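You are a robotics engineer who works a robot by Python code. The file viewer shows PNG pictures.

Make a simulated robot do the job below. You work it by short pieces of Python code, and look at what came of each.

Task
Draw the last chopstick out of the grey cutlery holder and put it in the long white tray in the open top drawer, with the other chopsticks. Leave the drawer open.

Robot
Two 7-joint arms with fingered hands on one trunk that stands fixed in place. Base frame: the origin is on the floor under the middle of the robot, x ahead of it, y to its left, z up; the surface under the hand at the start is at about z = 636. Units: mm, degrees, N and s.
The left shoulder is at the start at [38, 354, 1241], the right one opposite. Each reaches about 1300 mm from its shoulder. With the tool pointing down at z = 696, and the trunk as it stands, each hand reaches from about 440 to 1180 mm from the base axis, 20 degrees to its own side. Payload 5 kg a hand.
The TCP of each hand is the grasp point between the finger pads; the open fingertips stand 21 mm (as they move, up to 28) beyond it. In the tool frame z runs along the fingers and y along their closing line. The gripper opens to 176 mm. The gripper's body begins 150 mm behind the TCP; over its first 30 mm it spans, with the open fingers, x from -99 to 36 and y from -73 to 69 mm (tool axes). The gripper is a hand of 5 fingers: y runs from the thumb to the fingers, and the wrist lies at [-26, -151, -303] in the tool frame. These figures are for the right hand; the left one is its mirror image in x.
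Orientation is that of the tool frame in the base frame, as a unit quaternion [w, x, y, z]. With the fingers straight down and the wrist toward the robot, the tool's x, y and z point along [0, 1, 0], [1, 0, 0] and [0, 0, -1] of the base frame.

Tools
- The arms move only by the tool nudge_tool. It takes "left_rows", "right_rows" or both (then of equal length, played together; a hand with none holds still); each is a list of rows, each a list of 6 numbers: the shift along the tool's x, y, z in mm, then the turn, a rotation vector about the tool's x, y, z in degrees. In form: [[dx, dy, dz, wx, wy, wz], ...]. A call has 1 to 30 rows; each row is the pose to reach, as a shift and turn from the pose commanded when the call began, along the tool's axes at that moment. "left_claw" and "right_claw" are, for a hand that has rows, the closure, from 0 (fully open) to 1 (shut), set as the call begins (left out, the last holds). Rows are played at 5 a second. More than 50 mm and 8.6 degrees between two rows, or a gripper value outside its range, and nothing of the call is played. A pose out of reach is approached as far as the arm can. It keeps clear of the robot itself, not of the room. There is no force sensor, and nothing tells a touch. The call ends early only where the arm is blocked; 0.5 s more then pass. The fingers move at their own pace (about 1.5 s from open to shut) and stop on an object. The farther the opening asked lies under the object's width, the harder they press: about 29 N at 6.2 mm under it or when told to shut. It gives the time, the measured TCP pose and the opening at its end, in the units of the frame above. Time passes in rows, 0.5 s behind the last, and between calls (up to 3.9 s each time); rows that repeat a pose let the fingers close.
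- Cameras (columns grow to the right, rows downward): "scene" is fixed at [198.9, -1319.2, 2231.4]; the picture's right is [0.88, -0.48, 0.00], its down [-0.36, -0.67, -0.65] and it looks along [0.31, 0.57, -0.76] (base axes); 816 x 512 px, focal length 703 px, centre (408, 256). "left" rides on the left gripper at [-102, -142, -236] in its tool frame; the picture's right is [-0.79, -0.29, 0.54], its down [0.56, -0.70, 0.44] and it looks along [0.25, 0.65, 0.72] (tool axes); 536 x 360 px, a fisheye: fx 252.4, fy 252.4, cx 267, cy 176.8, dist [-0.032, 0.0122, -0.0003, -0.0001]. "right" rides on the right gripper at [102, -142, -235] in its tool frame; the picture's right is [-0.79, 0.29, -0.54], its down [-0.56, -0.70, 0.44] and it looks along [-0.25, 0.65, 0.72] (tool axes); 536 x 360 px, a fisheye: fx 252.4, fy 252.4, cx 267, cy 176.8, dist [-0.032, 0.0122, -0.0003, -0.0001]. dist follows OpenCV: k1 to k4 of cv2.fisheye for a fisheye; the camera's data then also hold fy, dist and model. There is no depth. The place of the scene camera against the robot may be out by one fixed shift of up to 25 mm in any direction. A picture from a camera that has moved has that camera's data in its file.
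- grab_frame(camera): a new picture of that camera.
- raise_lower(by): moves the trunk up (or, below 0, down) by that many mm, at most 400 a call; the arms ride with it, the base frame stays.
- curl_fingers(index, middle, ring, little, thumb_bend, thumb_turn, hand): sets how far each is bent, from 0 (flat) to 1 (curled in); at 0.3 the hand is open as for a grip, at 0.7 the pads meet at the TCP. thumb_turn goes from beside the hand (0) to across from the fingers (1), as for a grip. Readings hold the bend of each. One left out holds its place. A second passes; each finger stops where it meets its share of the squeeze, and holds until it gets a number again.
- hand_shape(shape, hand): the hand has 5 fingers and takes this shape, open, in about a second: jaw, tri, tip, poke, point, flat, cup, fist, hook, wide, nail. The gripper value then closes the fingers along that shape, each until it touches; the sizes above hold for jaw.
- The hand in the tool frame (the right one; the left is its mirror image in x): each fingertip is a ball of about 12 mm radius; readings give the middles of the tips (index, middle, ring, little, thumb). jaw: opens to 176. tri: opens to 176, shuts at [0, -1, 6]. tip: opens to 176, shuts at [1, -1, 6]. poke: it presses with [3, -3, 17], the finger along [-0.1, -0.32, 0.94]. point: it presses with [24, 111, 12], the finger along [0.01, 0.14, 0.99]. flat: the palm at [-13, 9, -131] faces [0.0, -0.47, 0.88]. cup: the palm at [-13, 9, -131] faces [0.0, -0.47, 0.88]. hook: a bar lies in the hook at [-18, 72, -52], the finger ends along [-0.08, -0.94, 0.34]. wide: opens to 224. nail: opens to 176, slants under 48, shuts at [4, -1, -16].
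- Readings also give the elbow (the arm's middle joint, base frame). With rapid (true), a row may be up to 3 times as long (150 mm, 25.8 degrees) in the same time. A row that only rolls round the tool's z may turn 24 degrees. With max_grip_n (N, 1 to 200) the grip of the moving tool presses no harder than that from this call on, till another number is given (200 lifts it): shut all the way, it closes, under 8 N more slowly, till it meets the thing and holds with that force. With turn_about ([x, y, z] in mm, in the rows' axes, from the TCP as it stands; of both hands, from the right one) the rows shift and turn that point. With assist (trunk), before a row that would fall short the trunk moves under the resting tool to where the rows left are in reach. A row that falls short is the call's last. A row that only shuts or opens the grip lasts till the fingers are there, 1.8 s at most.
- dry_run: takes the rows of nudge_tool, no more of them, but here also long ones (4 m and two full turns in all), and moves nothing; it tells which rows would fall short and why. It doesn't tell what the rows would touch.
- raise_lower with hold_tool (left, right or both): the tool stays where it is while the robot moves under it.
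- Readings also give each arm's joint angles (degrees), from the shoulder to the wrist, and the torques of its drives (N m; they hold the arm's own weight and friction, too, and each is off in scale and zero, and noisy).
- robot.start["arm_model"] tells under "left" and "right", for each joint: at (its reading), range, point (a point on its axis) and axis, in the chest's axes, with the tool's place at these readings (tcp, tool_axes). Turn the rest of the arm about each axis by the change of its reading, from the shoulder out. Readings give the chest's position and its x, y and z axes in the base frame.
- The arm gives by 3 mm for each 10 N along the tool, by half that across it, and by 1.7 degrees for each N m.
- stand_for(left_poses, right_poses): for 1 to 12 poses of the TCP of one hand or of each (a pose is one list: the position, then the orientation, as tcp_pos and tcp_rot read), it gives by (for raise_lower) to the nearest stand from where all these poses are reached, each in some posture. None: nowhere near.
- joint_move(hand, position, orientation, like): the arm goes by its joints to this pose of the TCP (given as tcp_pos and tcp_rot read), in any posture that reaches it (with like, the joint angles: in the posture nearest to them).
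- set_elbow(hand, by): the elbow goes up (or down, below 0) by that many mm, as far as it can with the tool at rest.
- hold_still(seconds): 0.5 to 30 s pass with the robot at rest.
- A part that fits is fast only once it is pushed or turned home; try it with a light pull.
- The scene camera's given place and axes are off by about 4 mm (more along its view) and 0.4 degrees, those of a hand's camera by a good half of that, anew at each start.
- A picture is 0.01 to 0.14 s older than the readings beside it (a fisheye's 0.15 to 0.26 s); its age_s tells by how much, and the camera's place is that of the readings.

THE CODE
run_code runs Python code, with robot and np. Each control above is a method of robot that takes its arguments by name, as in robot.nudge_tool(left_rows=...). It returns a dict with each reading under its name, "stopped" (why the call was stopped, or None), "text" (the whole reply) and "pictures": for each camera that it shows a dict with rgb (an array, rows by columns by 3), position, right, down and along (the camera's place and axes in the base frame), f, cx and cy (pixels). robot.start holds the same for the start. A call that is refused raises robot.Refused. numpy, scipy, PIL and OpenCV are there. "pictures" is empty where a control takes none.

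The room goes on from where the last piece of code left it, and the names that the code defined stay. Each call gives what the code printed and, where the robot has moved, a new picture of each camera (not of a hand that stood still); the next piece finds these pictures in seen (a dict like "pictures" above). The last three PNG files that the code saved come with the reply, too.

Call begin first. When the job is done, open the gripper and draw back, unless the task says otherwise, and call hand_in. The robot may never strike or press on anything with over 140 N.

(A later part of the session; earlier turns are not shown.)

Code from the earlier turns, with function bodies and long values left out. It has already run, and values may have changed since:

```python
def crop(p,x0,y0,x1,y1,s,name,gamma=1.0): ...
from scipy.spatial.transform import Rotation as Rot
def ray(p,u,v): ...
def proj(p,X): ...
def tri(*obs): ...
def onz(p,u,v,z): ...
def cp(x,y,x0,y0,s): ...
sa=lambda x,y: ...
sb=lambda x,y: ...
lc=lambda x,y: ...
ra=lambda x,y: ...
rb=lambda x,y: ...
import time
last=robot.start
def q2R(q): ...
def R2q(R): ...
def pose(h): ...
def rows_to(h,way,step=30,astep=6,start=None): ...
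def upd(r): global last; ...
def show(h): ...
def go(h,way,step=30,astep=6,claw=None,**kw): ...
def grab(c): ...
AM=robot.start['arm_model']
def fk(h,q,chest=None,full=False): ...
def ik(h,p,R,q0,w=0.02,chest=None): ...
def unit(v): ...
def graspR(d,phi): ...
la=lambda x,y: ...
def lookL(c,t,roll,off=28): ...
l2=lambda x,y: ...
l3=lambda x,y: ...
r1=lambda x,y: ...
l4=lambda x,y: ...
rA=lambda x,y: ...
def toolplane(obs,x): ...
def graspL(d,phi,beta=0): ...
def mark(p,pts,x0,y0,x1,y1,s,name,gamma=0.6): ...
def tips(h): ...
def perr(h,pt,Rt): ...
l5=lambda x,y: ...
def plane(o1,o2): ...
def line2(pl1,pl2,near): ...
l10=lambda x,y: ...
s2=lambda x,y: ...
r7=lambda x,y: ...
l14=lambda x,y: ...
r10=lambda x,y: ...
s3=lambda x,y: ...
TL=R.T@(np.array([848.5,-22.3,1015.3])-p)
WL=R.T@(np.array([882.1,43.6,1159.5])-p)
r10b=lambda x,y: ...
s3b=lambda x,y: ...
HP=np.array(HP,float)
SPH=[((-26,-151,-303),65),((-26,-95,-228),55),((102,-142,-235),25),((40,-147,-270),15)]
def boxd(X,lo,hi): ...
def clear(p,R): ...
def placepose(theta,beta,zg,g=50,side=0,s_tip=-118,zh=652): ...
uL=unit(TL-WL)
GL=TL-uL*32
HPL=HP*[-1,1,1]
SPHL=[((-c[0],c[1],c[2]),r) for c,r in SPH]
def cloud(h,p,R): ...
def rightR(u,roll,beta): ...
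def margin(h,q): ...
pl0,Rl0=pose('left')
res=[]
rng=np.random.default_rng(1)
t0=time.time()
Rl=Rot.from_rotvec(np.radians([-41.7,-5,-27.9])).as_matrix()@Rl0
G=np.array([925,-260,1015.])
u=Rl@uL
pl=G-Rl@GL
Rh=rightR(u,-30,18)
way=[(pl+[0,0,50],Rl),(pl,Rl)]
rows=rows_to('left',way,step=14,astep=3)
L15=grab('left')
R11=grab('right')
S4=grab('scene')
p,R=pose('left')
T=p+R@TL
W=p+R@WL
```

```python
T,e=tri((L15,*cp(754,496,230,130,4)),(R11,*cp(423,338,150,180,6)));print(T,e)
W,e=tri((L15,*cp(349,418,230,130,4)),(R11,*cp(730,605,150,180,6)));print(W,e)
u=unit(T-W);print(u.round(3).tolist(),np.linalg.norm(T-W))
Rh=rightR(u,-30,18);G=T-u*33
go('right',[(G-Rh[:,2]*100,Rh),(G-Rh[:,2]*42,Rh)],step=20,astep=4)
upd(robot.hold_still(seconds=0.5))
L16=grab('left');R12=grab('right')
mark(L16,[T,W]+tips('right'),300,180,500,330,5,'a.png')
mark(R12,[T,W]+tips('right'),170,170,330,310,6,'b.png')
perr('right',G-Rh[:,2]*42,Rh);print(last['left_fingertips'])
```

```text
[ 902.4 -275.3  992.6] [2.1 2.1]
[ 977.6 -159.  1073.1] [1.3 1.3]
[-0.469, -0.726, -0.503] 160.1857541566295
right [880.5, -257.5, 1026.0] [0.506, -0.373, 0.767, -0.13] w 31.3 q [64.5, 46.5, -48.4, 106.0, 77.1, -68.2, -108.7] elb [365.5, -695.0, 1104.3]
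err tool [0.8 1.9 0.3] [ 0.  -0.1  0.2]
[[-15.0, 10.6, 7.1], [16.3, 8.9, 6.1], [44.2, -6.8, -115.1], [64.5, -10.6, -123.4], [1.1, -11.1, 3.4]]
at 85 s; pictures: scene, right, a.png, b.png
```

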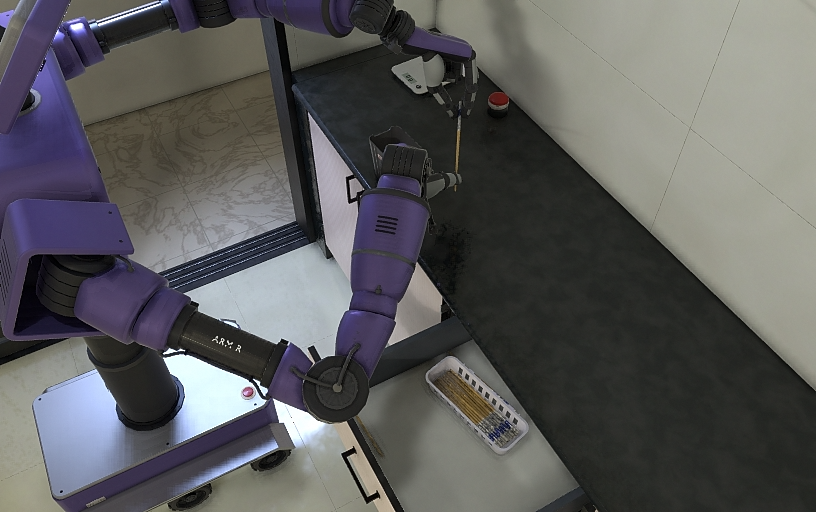

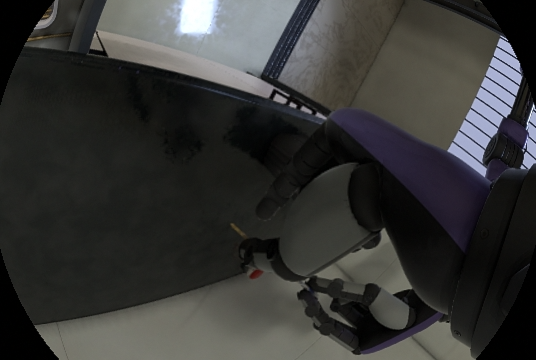

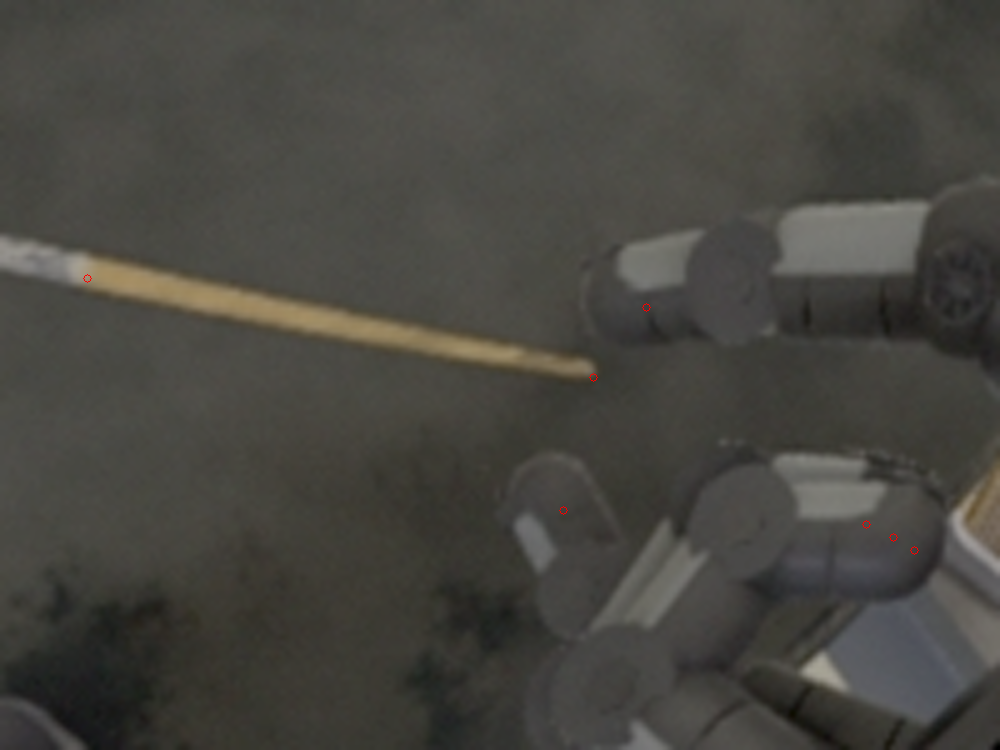

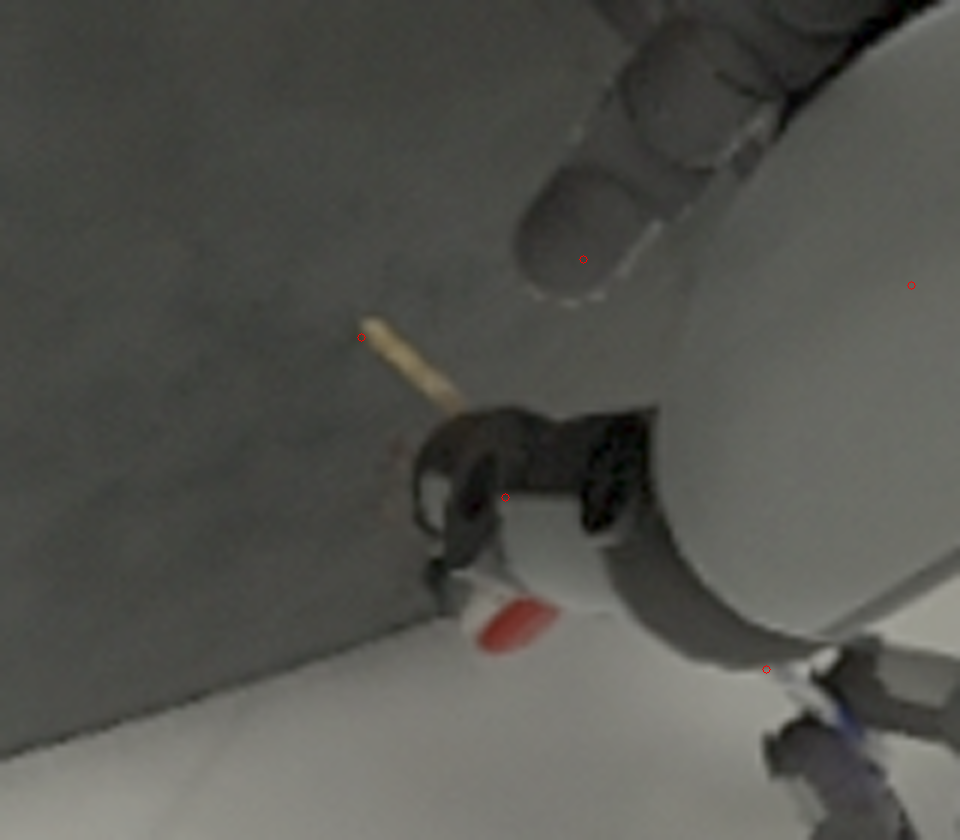

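```python
p,R=pose('right')
oL=np.array([-15,-13])/5;oR=np.array([-8,-17])/6
def cor(P,uv,o): return (P,uv[0]-o[0],uv[1]-o[1])
T2,e=tri(cor(L16,cp(592,368,300,180,5),oL),cor(R12,cp(368,325,170,170,6),oR));print(T2,e,R.T@(T2-p))
G2=T2-u*33;gt=R.T@(G2-p);print('grip point in tool',gt,(R.T@u).round(2).tolist())
sh=gt-np.array([0.5,-1,4.5])
n=6
upd(robot.nudge_tool(right_rows=[list(map(float,sh*(i+1)/n))+[0,0,0] for i in range(n)]));show('right')
upd(robot.hold_still(seconds=0.5))
L17=grab('left');R13=grab('right')
mark(L17,tips('right'),340,200,460,310,8,'a.png')
mark(R13,tips('right'),200,180,310,280,9,'b.png')
print(last['right_fingertips'])
```

```text
[ 898.2 -276.3  997.3] [0.6 0.6] [28.9 -3.6 25.4]
grip point in tool [-2.4 -3.5 35.7] [0.95, -0.0, -0.31]
right [913.1, -253.6, 1016.8] [0.505, -0.374, 0.767, -0.129] w 31.3 q [65.3, 43.7, -49.1, 101.0, 76.7, -67.8, -111.4] elb [381.8, -679.0, 1101.2]
[[1.2, 27.5, 6.6], [-14.4, -6.5, -82.6], [-43.6, -12.5, -98.2], [-62.6, -16.0, -108.4], [0.3, -29.8, 4.0]]
at 88 s; pictures: scene, right, a.png, b.png
```

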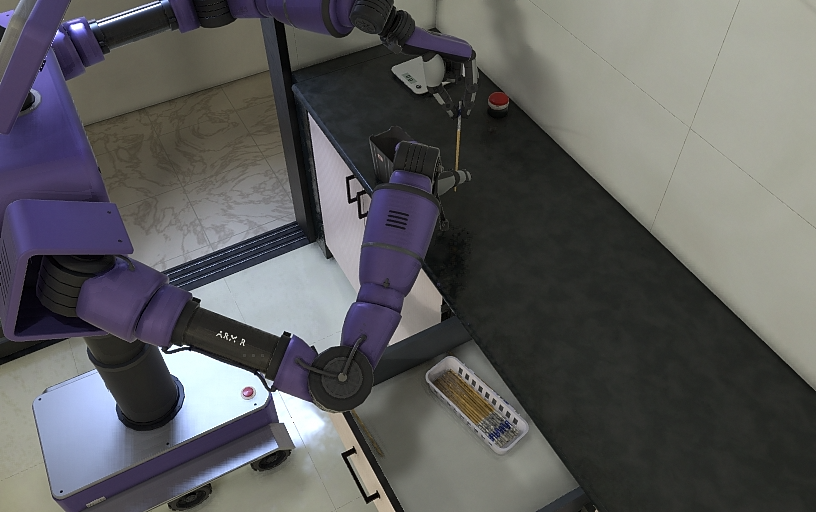

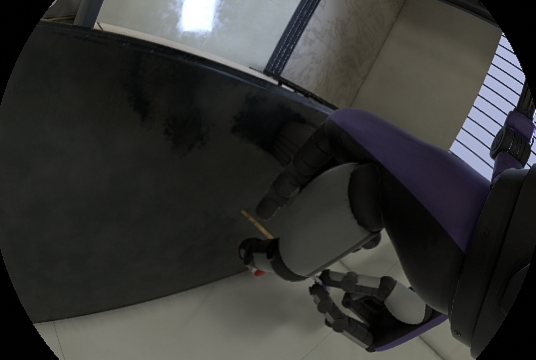

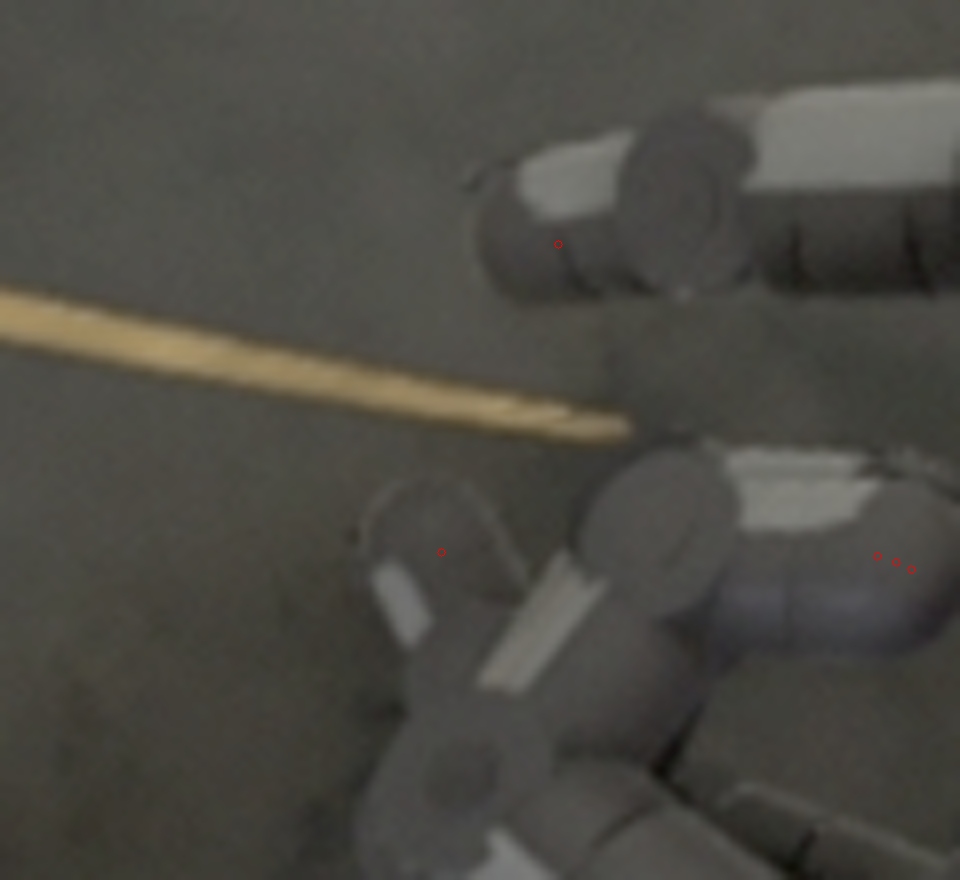

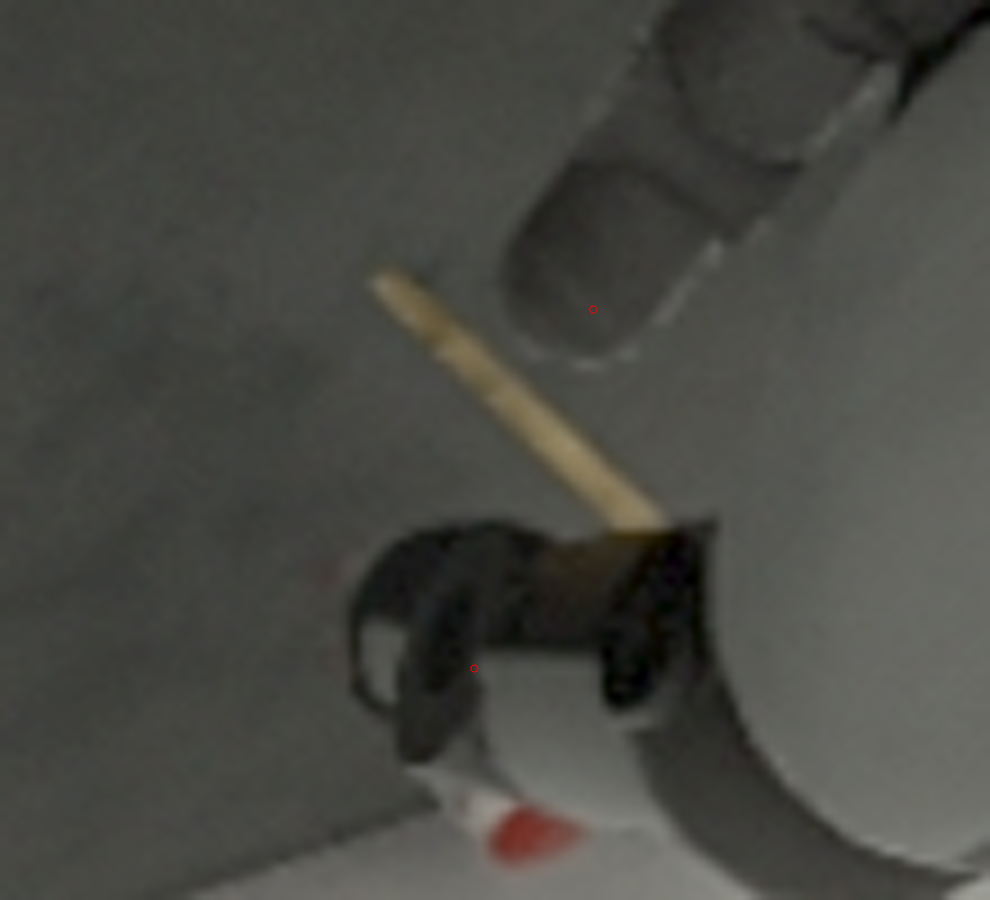

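```python
p,R=pose('right')
l17=lambda x,y:(L17,*cp(x,y,340,200,8))
r13=lambda x,y:(R13,*cp(x,y,200,180,9))
I,e1=tri(l17(543,236),r13(586,280));Th,e2=tri(l17(430,542),r13(458,622));T3,e3=tri(l17(625,428),r13(385,280))
print(R.T@(I-p),e1,R.T@(Th-p),e2,R.T@(T3-p),e3)
M=(I+Th)/2
X,uu=line2(plane(l17(20,318),l17(615,427)),plane(r13(392,286),r13(635,520)),M)
print('stick rel mid',R.T@(X-M),(R.T@uu).round(2).tolist())
X2=T3+u*((M-T3)@u);print('by tip',R.T@(X2-M),(M-T3)@u)
```

```text
[ 6.7 -8.3 -5.3] [26.2 26.2] [-3.6  5.4 16.3] [22.4 22.4] [33.1  3.  -3.8] [3.2 3.2]
  plane angle 25.0
stick rel mid [-3.6 -0.6 -9.5] [0.94, -0.02, -0.35]
by tip [0.3 4.5 0.9] -32.829384851530335
at 88 s; pictures: none, as the robot has not moved
```

```python
I,e1=tri(l17(430,542),r13(586,280));Th,e2=tri(l17(543,236),r13(458,622))
print(R.T@(I-p),e1,R.T@(Th-p),e2,R.T@(T3-p),e3)
M=(I+Th)/2
X,uu=line2(plane(l17(20,318),l17(615,427)),plane(r13(392,286),r13(635,520)),M)
print('stick rel mid',R.T@(X-M),(R.T@uu).round(2).tolist())
X2=T3+u*((M-T3)@u);print('by tip',R.T@(X2-M),(M-T3)@u)
```

```text
[ 2.8 29.5  9.2] [2.7 2.7] [  2.8 -26.9   7.9] [3.2 3.2] [33.1  3.  -3.8] [3.2 3.2]
  plane angle 25.0
stick rel mid [ -4.8  -3.3 -12.5] [0.94, -0.02, -0.35]
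by tip [-0.7  1.8 -2.2] -32.62702023304016
at 88 s; pictures: none, as the robot has not moved
```

```python
upd(robot.nudge_tool(right_rows=[[0,1.5,-1.5,0,0,0]]*2))
upd(robot.nudge_tool(right_rows=[[0]*6]*4,right_claw=0.92,max_grip_n=7.5));show('right')
Lb=grab('left');Rb_=grab('right')
upd(robot.nudge_tool(right_rows=[[0]*6]*10,right_claw=1.0,max_grip_n=7.5));show('right')
print(last['right_fingertips'],last['left_fingertips'],last['left_width'])
L18=grab('left');R14=grab('right')
mark(Lb,[],340,200,460,310,8,'c.png')
mark(L18,tips('right'),230,180,460,310,5,'a.png')
mark(R14,tips('right'),200,180,310,280,9,'b.png')
```

```text
right [909.4, -251.5, 1018.2] [0.506, -0.373, 0.767, -0.129] w 13.4 q [65.2, 43.8, -49.1, 101.3, 76.6, -67.8, -111.2] elb [382.2, -677.6, 1100.5]
right [909.5, -251.5, 1018.1] [0.506, -0.373, 0.767, -0.129] w 0.0 q [65.2, 43.8, -49.1, 101.3, 76.6, -67.8, -111.1] elb [382.2, -677.6, 1100.5]
[[2.2, 10.3, 8.1], [-14.8, -3.2, -103.5], [-42.7, -7.6, -114.3], [-65.5, -9.1, -123.7], [0.6, -15.4, 4.5]] [[-15.1, 9.4, 7.3], [16.2, 8.2, 4.7], [44.2, -6.8, -115.1], [64.5, -10.6, -123.4], [1.1, -11.1, 3.4]] 0.0
at 92 s; pictures: scene, right, c.png, a.png, b.png
```

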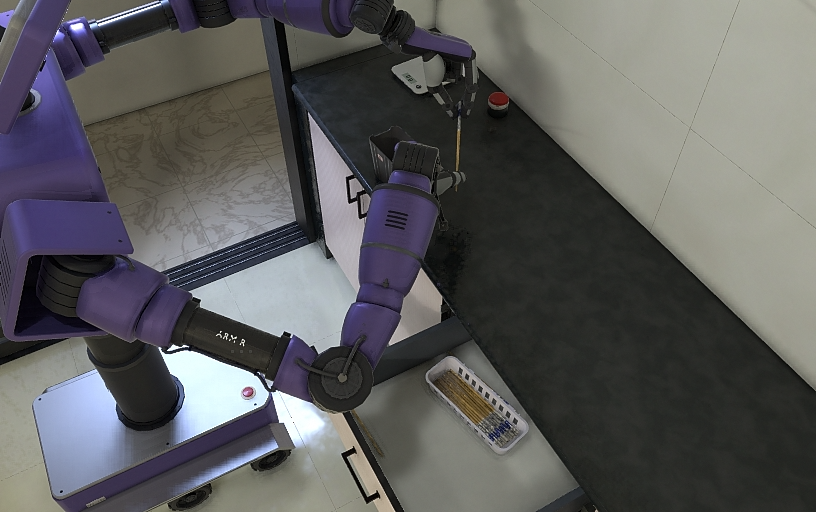

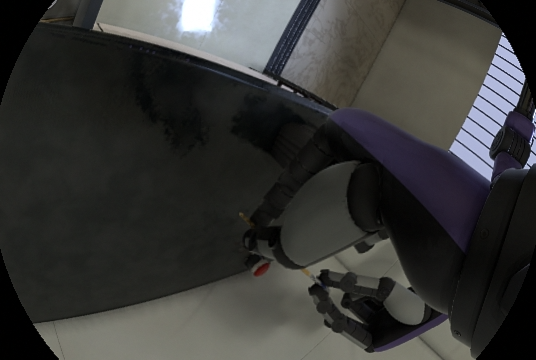

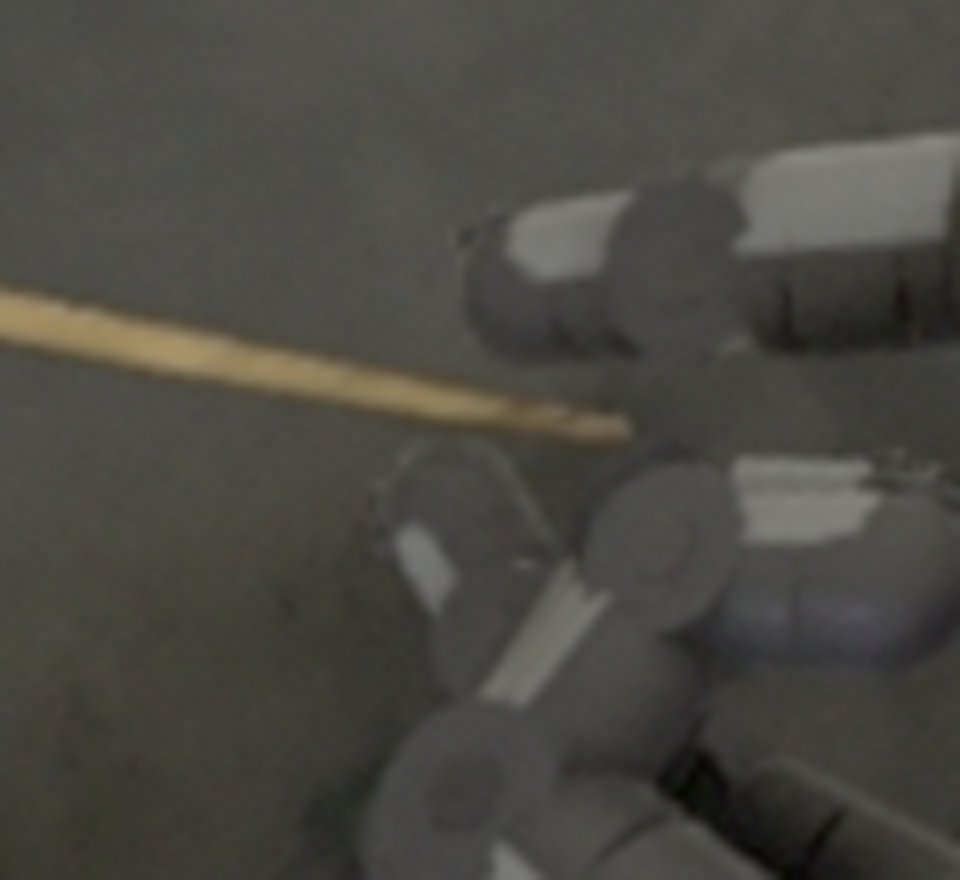

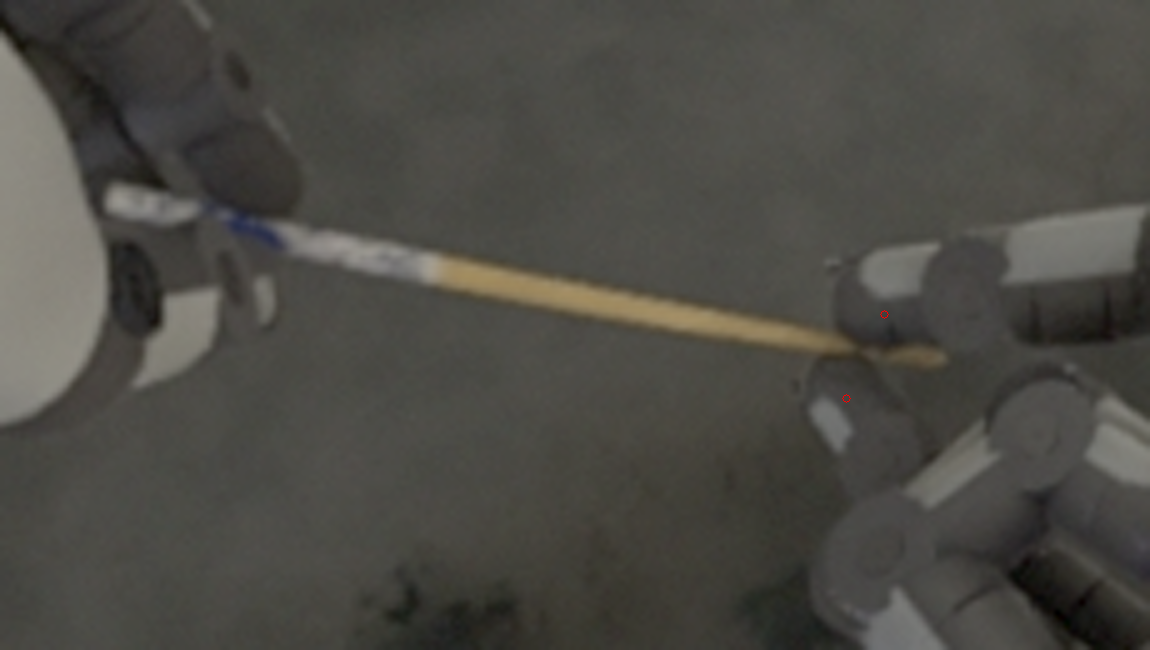

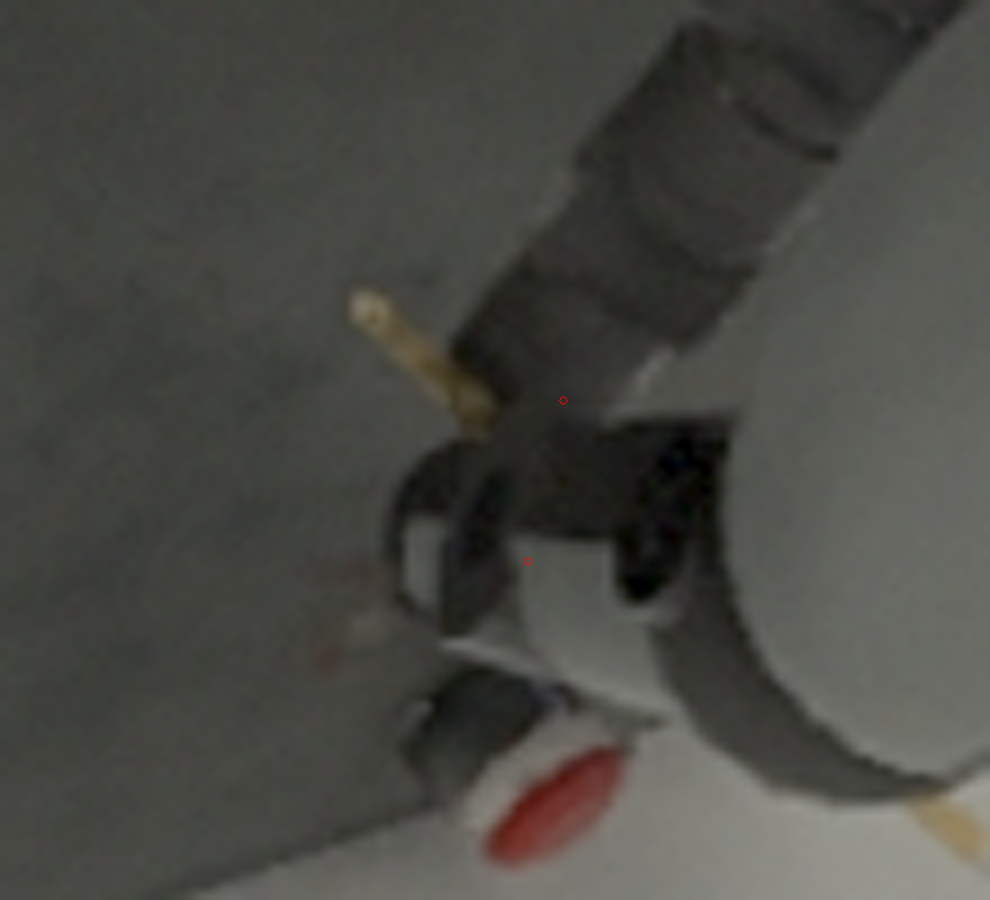

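```python
upd(robot.nudge_tool(left_rows=[[0]*6]*5,left_claw=0.88));show('left')
La=grab('left')
upd(robot.nudge_tool(left_rows=[[0]*6]*5,left_claw=0.65));show('left')
L19=grab('left');R15=grab('right')
print(last['right_fingertips'],last['right_width'])
mark(La,[],230,180,460,310,5,'c.png')
mark(L19,[],230,180,460,310,5,'a.png')
mark(R15,[],200,180,380,340,6,'b.png')
```

```text
left [998.7, -115.5, 1101.1] [0.138, 0.743, 0.652, -0.069] w 20.6 q [96.9, 6.9, -80.7, 64.0, 61.9, -61.0, 60.0] elb [533.0, 375.6, 1293.7]
left [998.7, -115.5, 1101.1] [0.138, 0.743, 0.652, -0.069] w 58.7 q [96.9, 6.9, -80.7, 64.0, 61.9, -61.0, 60.0] elb [533.0, 375.6, 1293.7]
[[2.2, 10.3, 8.1], [-14.8, -3.2, -103.5], [-42.7, -7.6, -114.3], [-65.5, -9.1, -123.7], [0.6, -15.4, 4.5]] 0.0
at 96 s; pictures: scene, left, c.png, a.png, b.png
```

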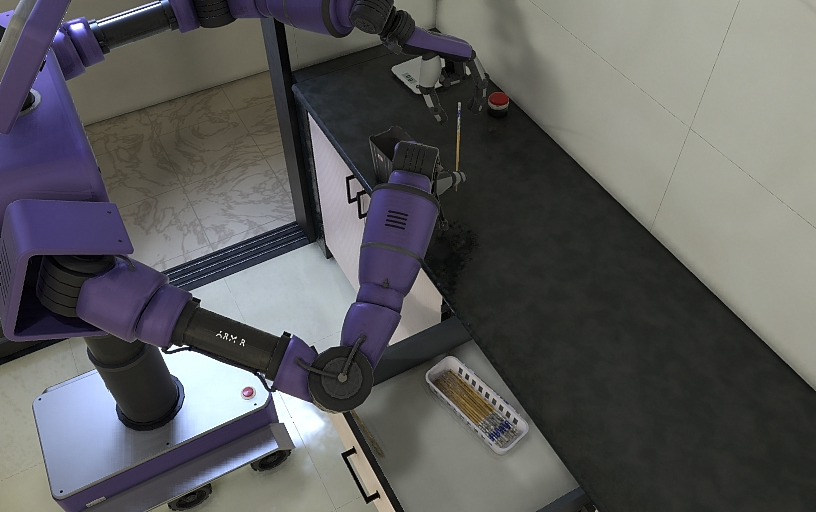

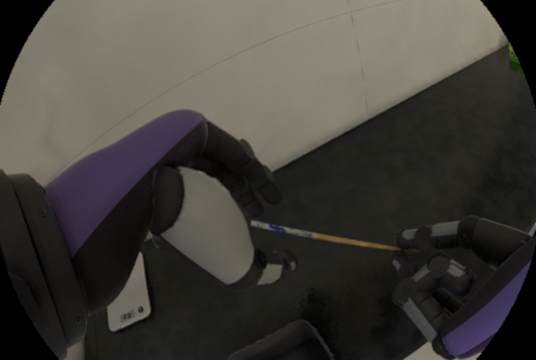

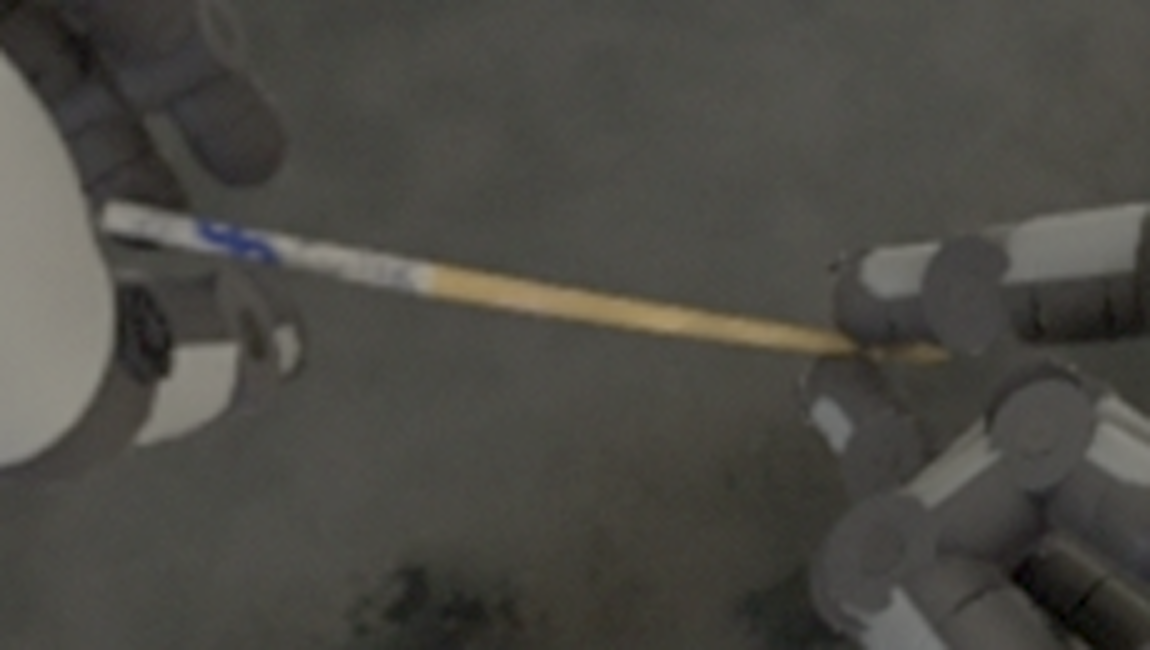

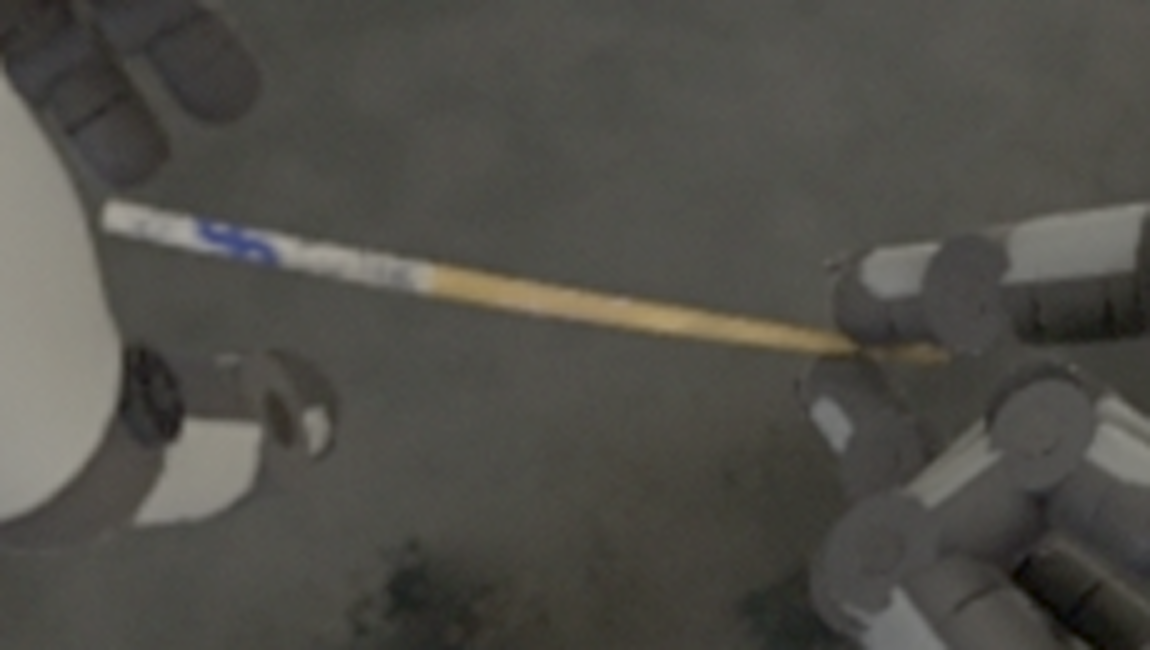

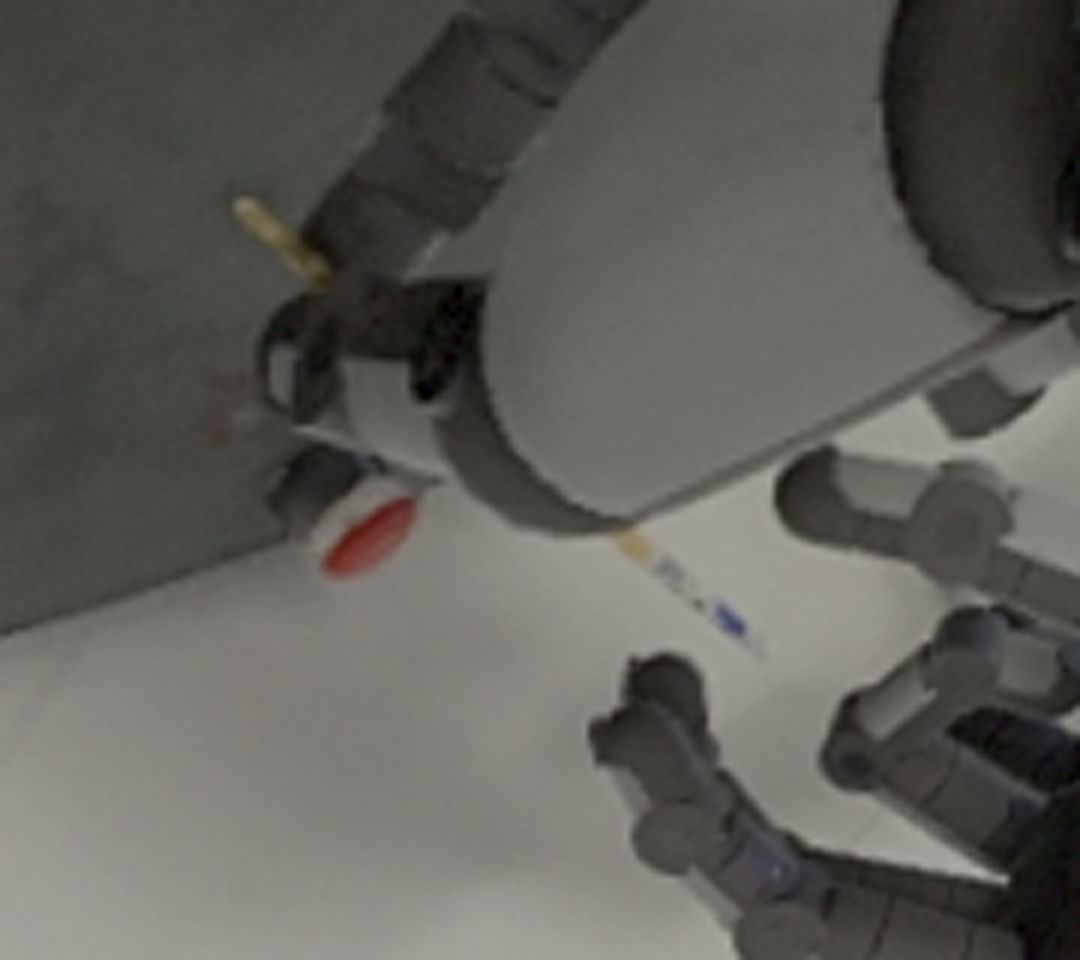

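```python
p,R=pose('right')
l19=lambda x,y:(L19,*cp(x,y,230,180,5))
r15=lambda x,y:(R15,*cp(x,y,200,180,6))
pts={}
for n,a,b in [('tip',(945,354),(243,206)),('wood',(432,279),(652,562)),('blue',(237,241),(729,619))]:
    X,e=tri(cor(L19,l19(*a)[1:],np.array([-2,-1.5])),cor(R15,r15(*b)[1:],np.array([-1.3,-2.8])));pts[n]=R.T@(X-p);print(n,X,e,pts[n])
hR=unit(pts['blue']-pts['tip']);print(hR.round(3).tolist(),np.linalg.norm(pts['blue']-pts['tip']))
pl,Rl=pose('left')
go('left',[(pl-Rl[:,2]*50-u*30,None),(pl+[-60,140,110],None)],step=20)
p_,R_,h=placepose(28,18,706,g=33,side=-4)
rv=Rot.from_matrix(R_@R.T).as_rotvec();print(np.degrees(rv),np.degrees(np.linalg.norm(rv)))
pB=np.array([900,-480,1010.]);q=np.array(last['right_joint angles'])
for s in np.linspace(0,1,9):
    Rs=Rot.from_rotvec(rv*s).as_matrix()@R;ps=p+(pB-p)*s
    q,e=ik('right',ps,Rs,q);X,rr=cloud('right',ps,Rs)
    print(ps,'handle',ps+Rs@(pts['tip']+hR*240),'low',round((X[:,2]-rr).min()),q,round(e))
```

```text
tip [ 901. -279. 1000.] [0.9 0.9] [33.5 -4.7 -3.9]
wood [ 975.7 -160.1 1074.5] [1.1 1.1] [-116.5    0.9   48.5]
blue [ 998.9 -123.4 1095. ] [0.4 0.4] [-161.1    4.    65.8]
[-0.941, 0.042, 0.337] 206.91335105521807
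left [938.1, 27.0, 1212.4] [0.138, 0.743, 0.652, -0.069] w 58.9 q [100.7, 23.0, -74.2, 81.9, 67.1, -70.6, 58.6] elb [503.1, 519.3, 1330.8]
[ 91.6  29.9 -99.9] 138.75500621552013
[ 909.4 -251.5 1018.2] handle [1014.5  -98.6 1110.2] low 981 [  65.1   42.5  -49.7   98.5   76.8  -67.5 -112.7] 0
[ 908.2 -280.1 1017.2] handle [1048.4 -174.4 1127.1] low 988 [ 60.4  45.1 -45.5 100.8  75.4 -61.4 -98.3] 0
[ 907.  -308.6 1016.2] handle [1071.7 -259.1 1131.7] low 993 [ 55.5  47.  -41.1 103.   71.8 -55.9 -82.5] 0
[ 905.9 -337.2 1015.1] handle [1082.2 -347.6 1123.4] low 994 [ 50.4  48.  -36.1 105.1  65.7 -52.  -65. ] 0
[ 904.7 -365.8 1014.1] handle [1078.8 -434.5 1102.9] low 987 [ 45.2  47.3 -30.2 107.   57.6 -50.9 -46.6] 0
[ 903.5 -394.3 1013.1] handle [1061.8 -514.4 1071.9] low 982 [ 40.4  45.  -23.6 108.4  48.7 -52.9 -28.9] 0
[ 902.4 -422.9 1012. ] handle [1032.5 -582.6 1033.2] low 978 [ 36.9  41.5 -17.3 109.3  40.3 -57.3 -12.8] 0
[ 901.2 -451.4 1011. ] handle [ 993.6 -635.7  990.2] low 977 [ 35.1  37.6 -11.9 109.6  32.9 -63.2   1.6] 0
[ 900. -480. 1010.] handle [ 948.4 -671.2  946.8] low 978 [ 34.8  33.6  -7.3 109.1  26.7 -70.1  14.7] 0
at 100 s; pictures: scene, left
```

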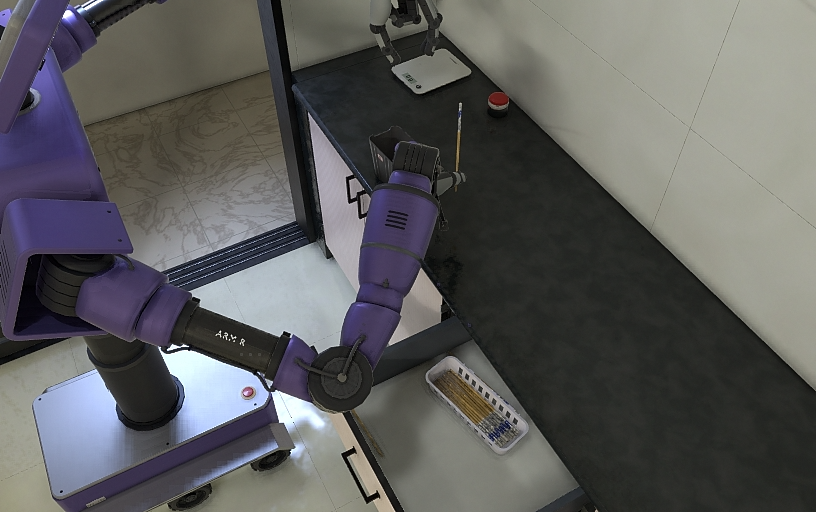

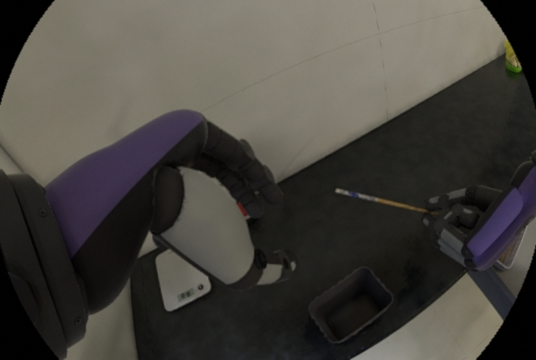

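```python
p,R=pose('right')
Rm=Rot.from_rotvec(rv*0.5).as_matrix()@R
go('right',[((p+pB)/2,Rm)],step=20,astep=3.5)
Ra=grab('right')
go('right',[(pB,R_)],step=20,astep=3.5)
upd(robot.hold_still(seconds=0.5))
R16=grab('right');S5=grab('scene');L20=grab('left')
p,R=pose('right');ex=[p+R@pts[k] for k in pts]
mark(Ra,[],200,180,380,340,6,'c.png')
mark(R16,ex,200,180,380,340,6,'b.png')
mark(S5,ex,440,190,620,370,5,'a.png')
print(last['right_fingertips'])
```

```text
right [904.8, -367.0, 1013.8] [0.406, 0.183, 0.895, 0.023] w 1.7 q [46.6, 50.7, -32.4, 109.6, 58.1, -49.2, -43.1] elb [283.5, -725.5, 1039.2]
right [900.4, -478.2, 1011.3] [0.168, 0.669, 0.706, 0.162] w 1.1 q [35.4, 39.3, -10.7, 111.7, 28.6, -68.9, 20.1] elb [271.3, -664.4, 947.7]
[[2.4, 12.0, 7.0], [-14.8, -3.2, -103.5], [-44.4, -8.3, -115.1], [-65.5, -9.1, -123.7], [0.0, -14.5, 3.7]]
at 109 s; pictures: scene, right, c.png, b.png, a.png
```

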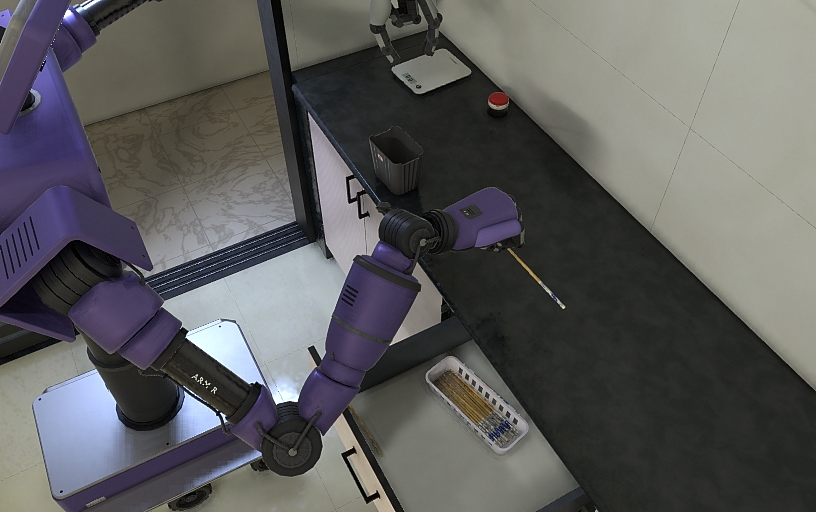

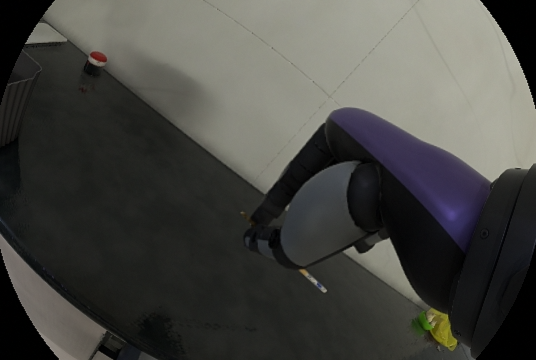

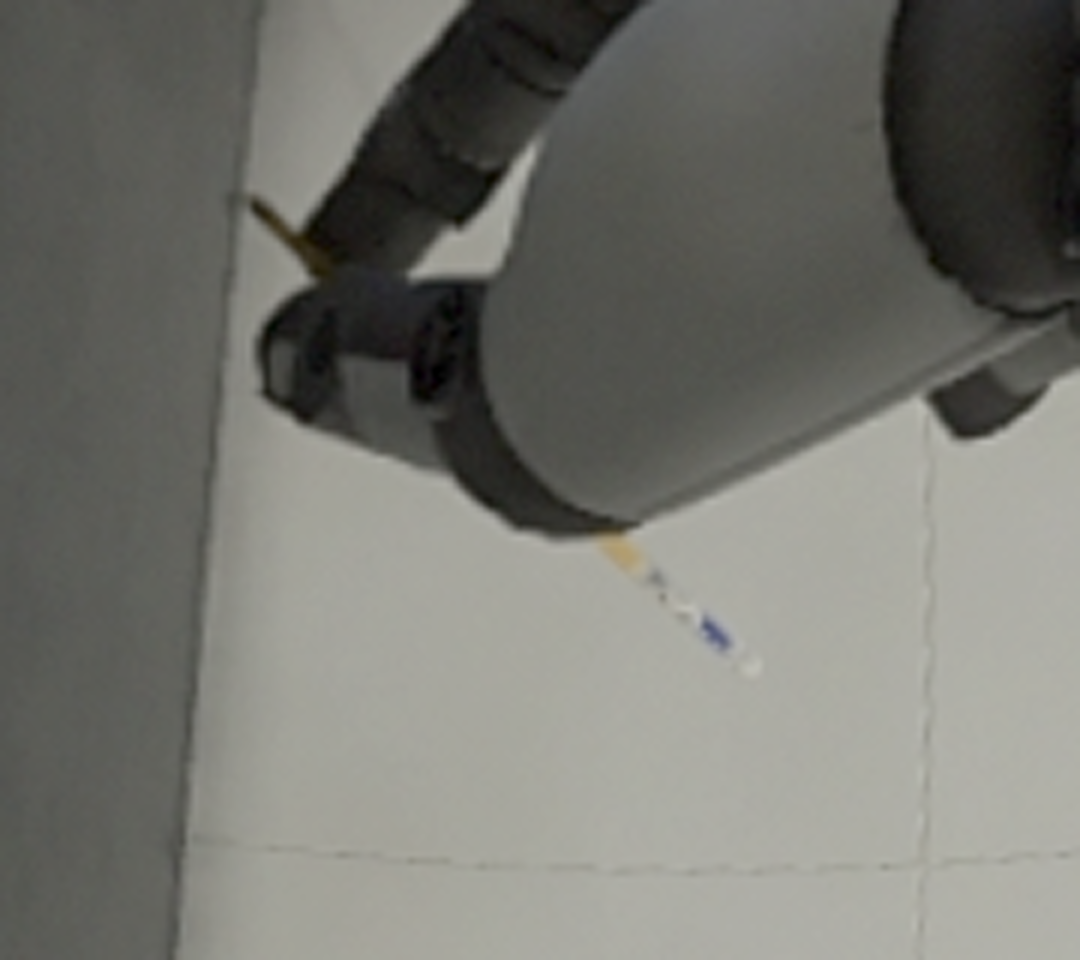

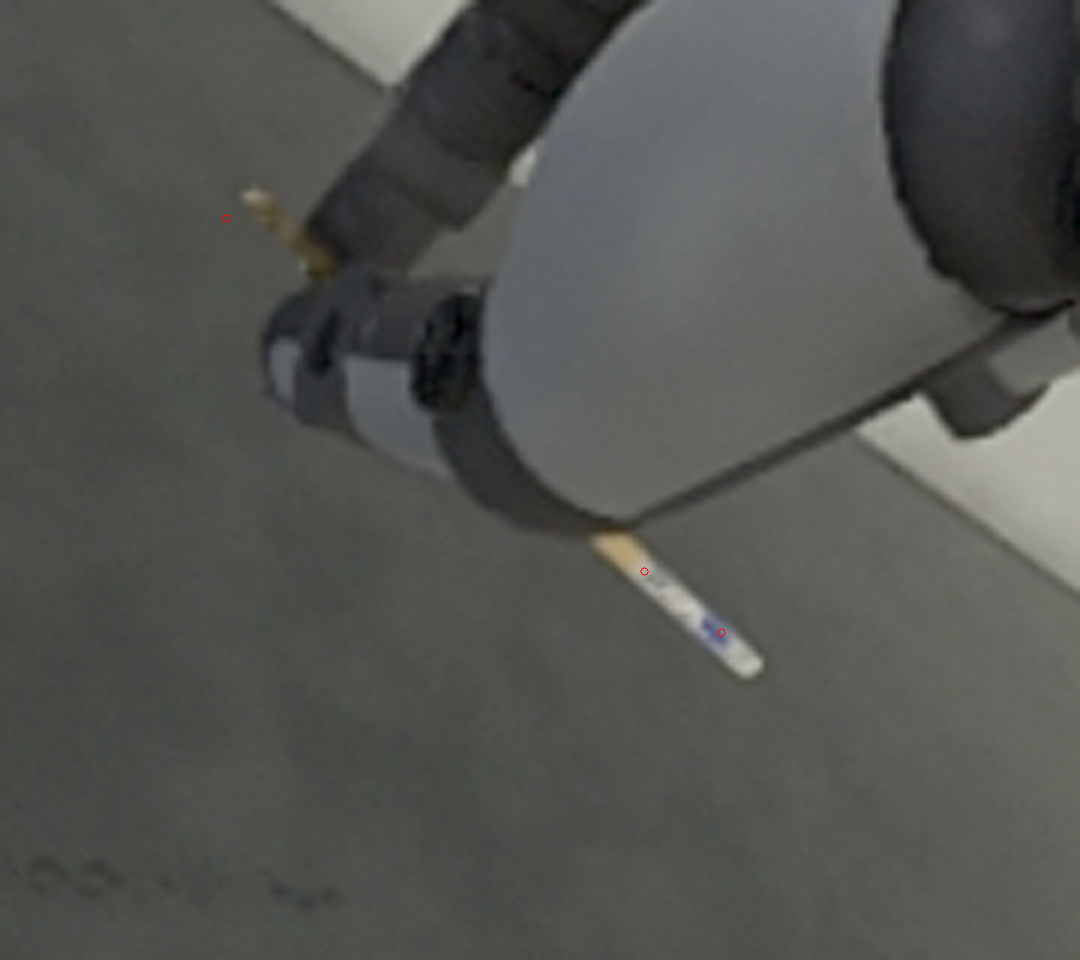

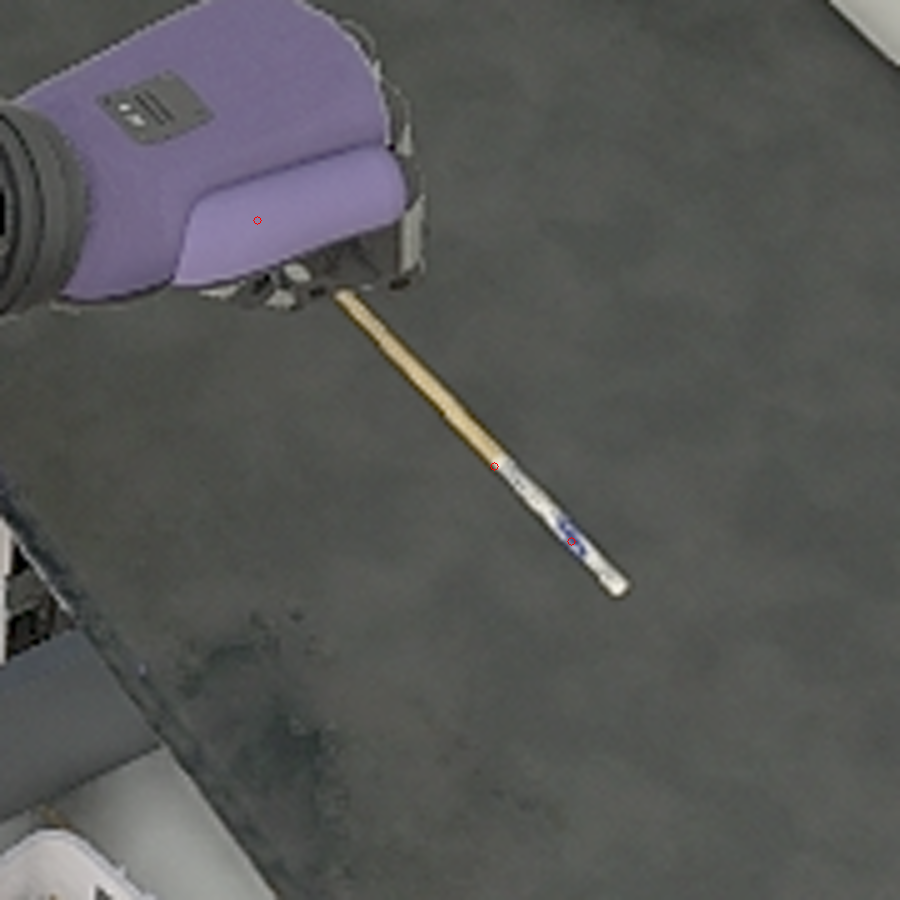

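```python
p,R=pose('right')
r16=lambda x,y:(R16,*cp(x,y,200,180,6))
s5=lambda x,y:(S5,*cp(x,y,440,190,5))
for n,a,b in [('end',(749,667),(621,588)),('blue',(715,632),(571,537)),('wood',(636,567),(502,462))]:
    X,e=tri(r16(*a),s5(*b));print(n,X,e,R.T@(X-p))
print(L20['position'],proj(L20,p))
pl2,Rl2=lookL(np.array([755,20,1340.]),[750,-600,750],25,off=33);print(pl2)
rows=rows_to('left',[(pl2,Rl2)]);print(len(rows),robot.dry_run(left_rows=rows)['text'])
q,e=ik('left',pl2,Rl2,np.array(last['left_joint angles']));print(q,e,fk('left',q,full=True)[2][3])
```

```text
end [ 951.5 -665.5  947. ] [1.1 1.1] [-187.8    6.2   81.1]
blue [ 942.2 -637.4  958.3] [1. 1.] [-159.6    4.6   66.8]
wood [ 932.9 -594.2  970. ] [1.2 1.2] [-116.3    3.9   51.9]
[ 765.5   14.2 1448.2] [490.2 165.7]
[ 917.1 -163.7 1178. ]
12 every row is in reach
left fingertips at the last pose, as now bent (base frame): [[914.0, -211.0, 1187.0], [944.0, -202.0, 1188.0], [944.0, -108.0, 1264.0], [963.0, -97.0, 1274.0], [908.0, -127.0, 1156.0]]
[ 88.    3.9 -55.6  54.7  93.2 -61.4 -33.1] 0.021833682588561915 [ 534.9  358.3 1232.5]
at 109 s; pictures: scene
```

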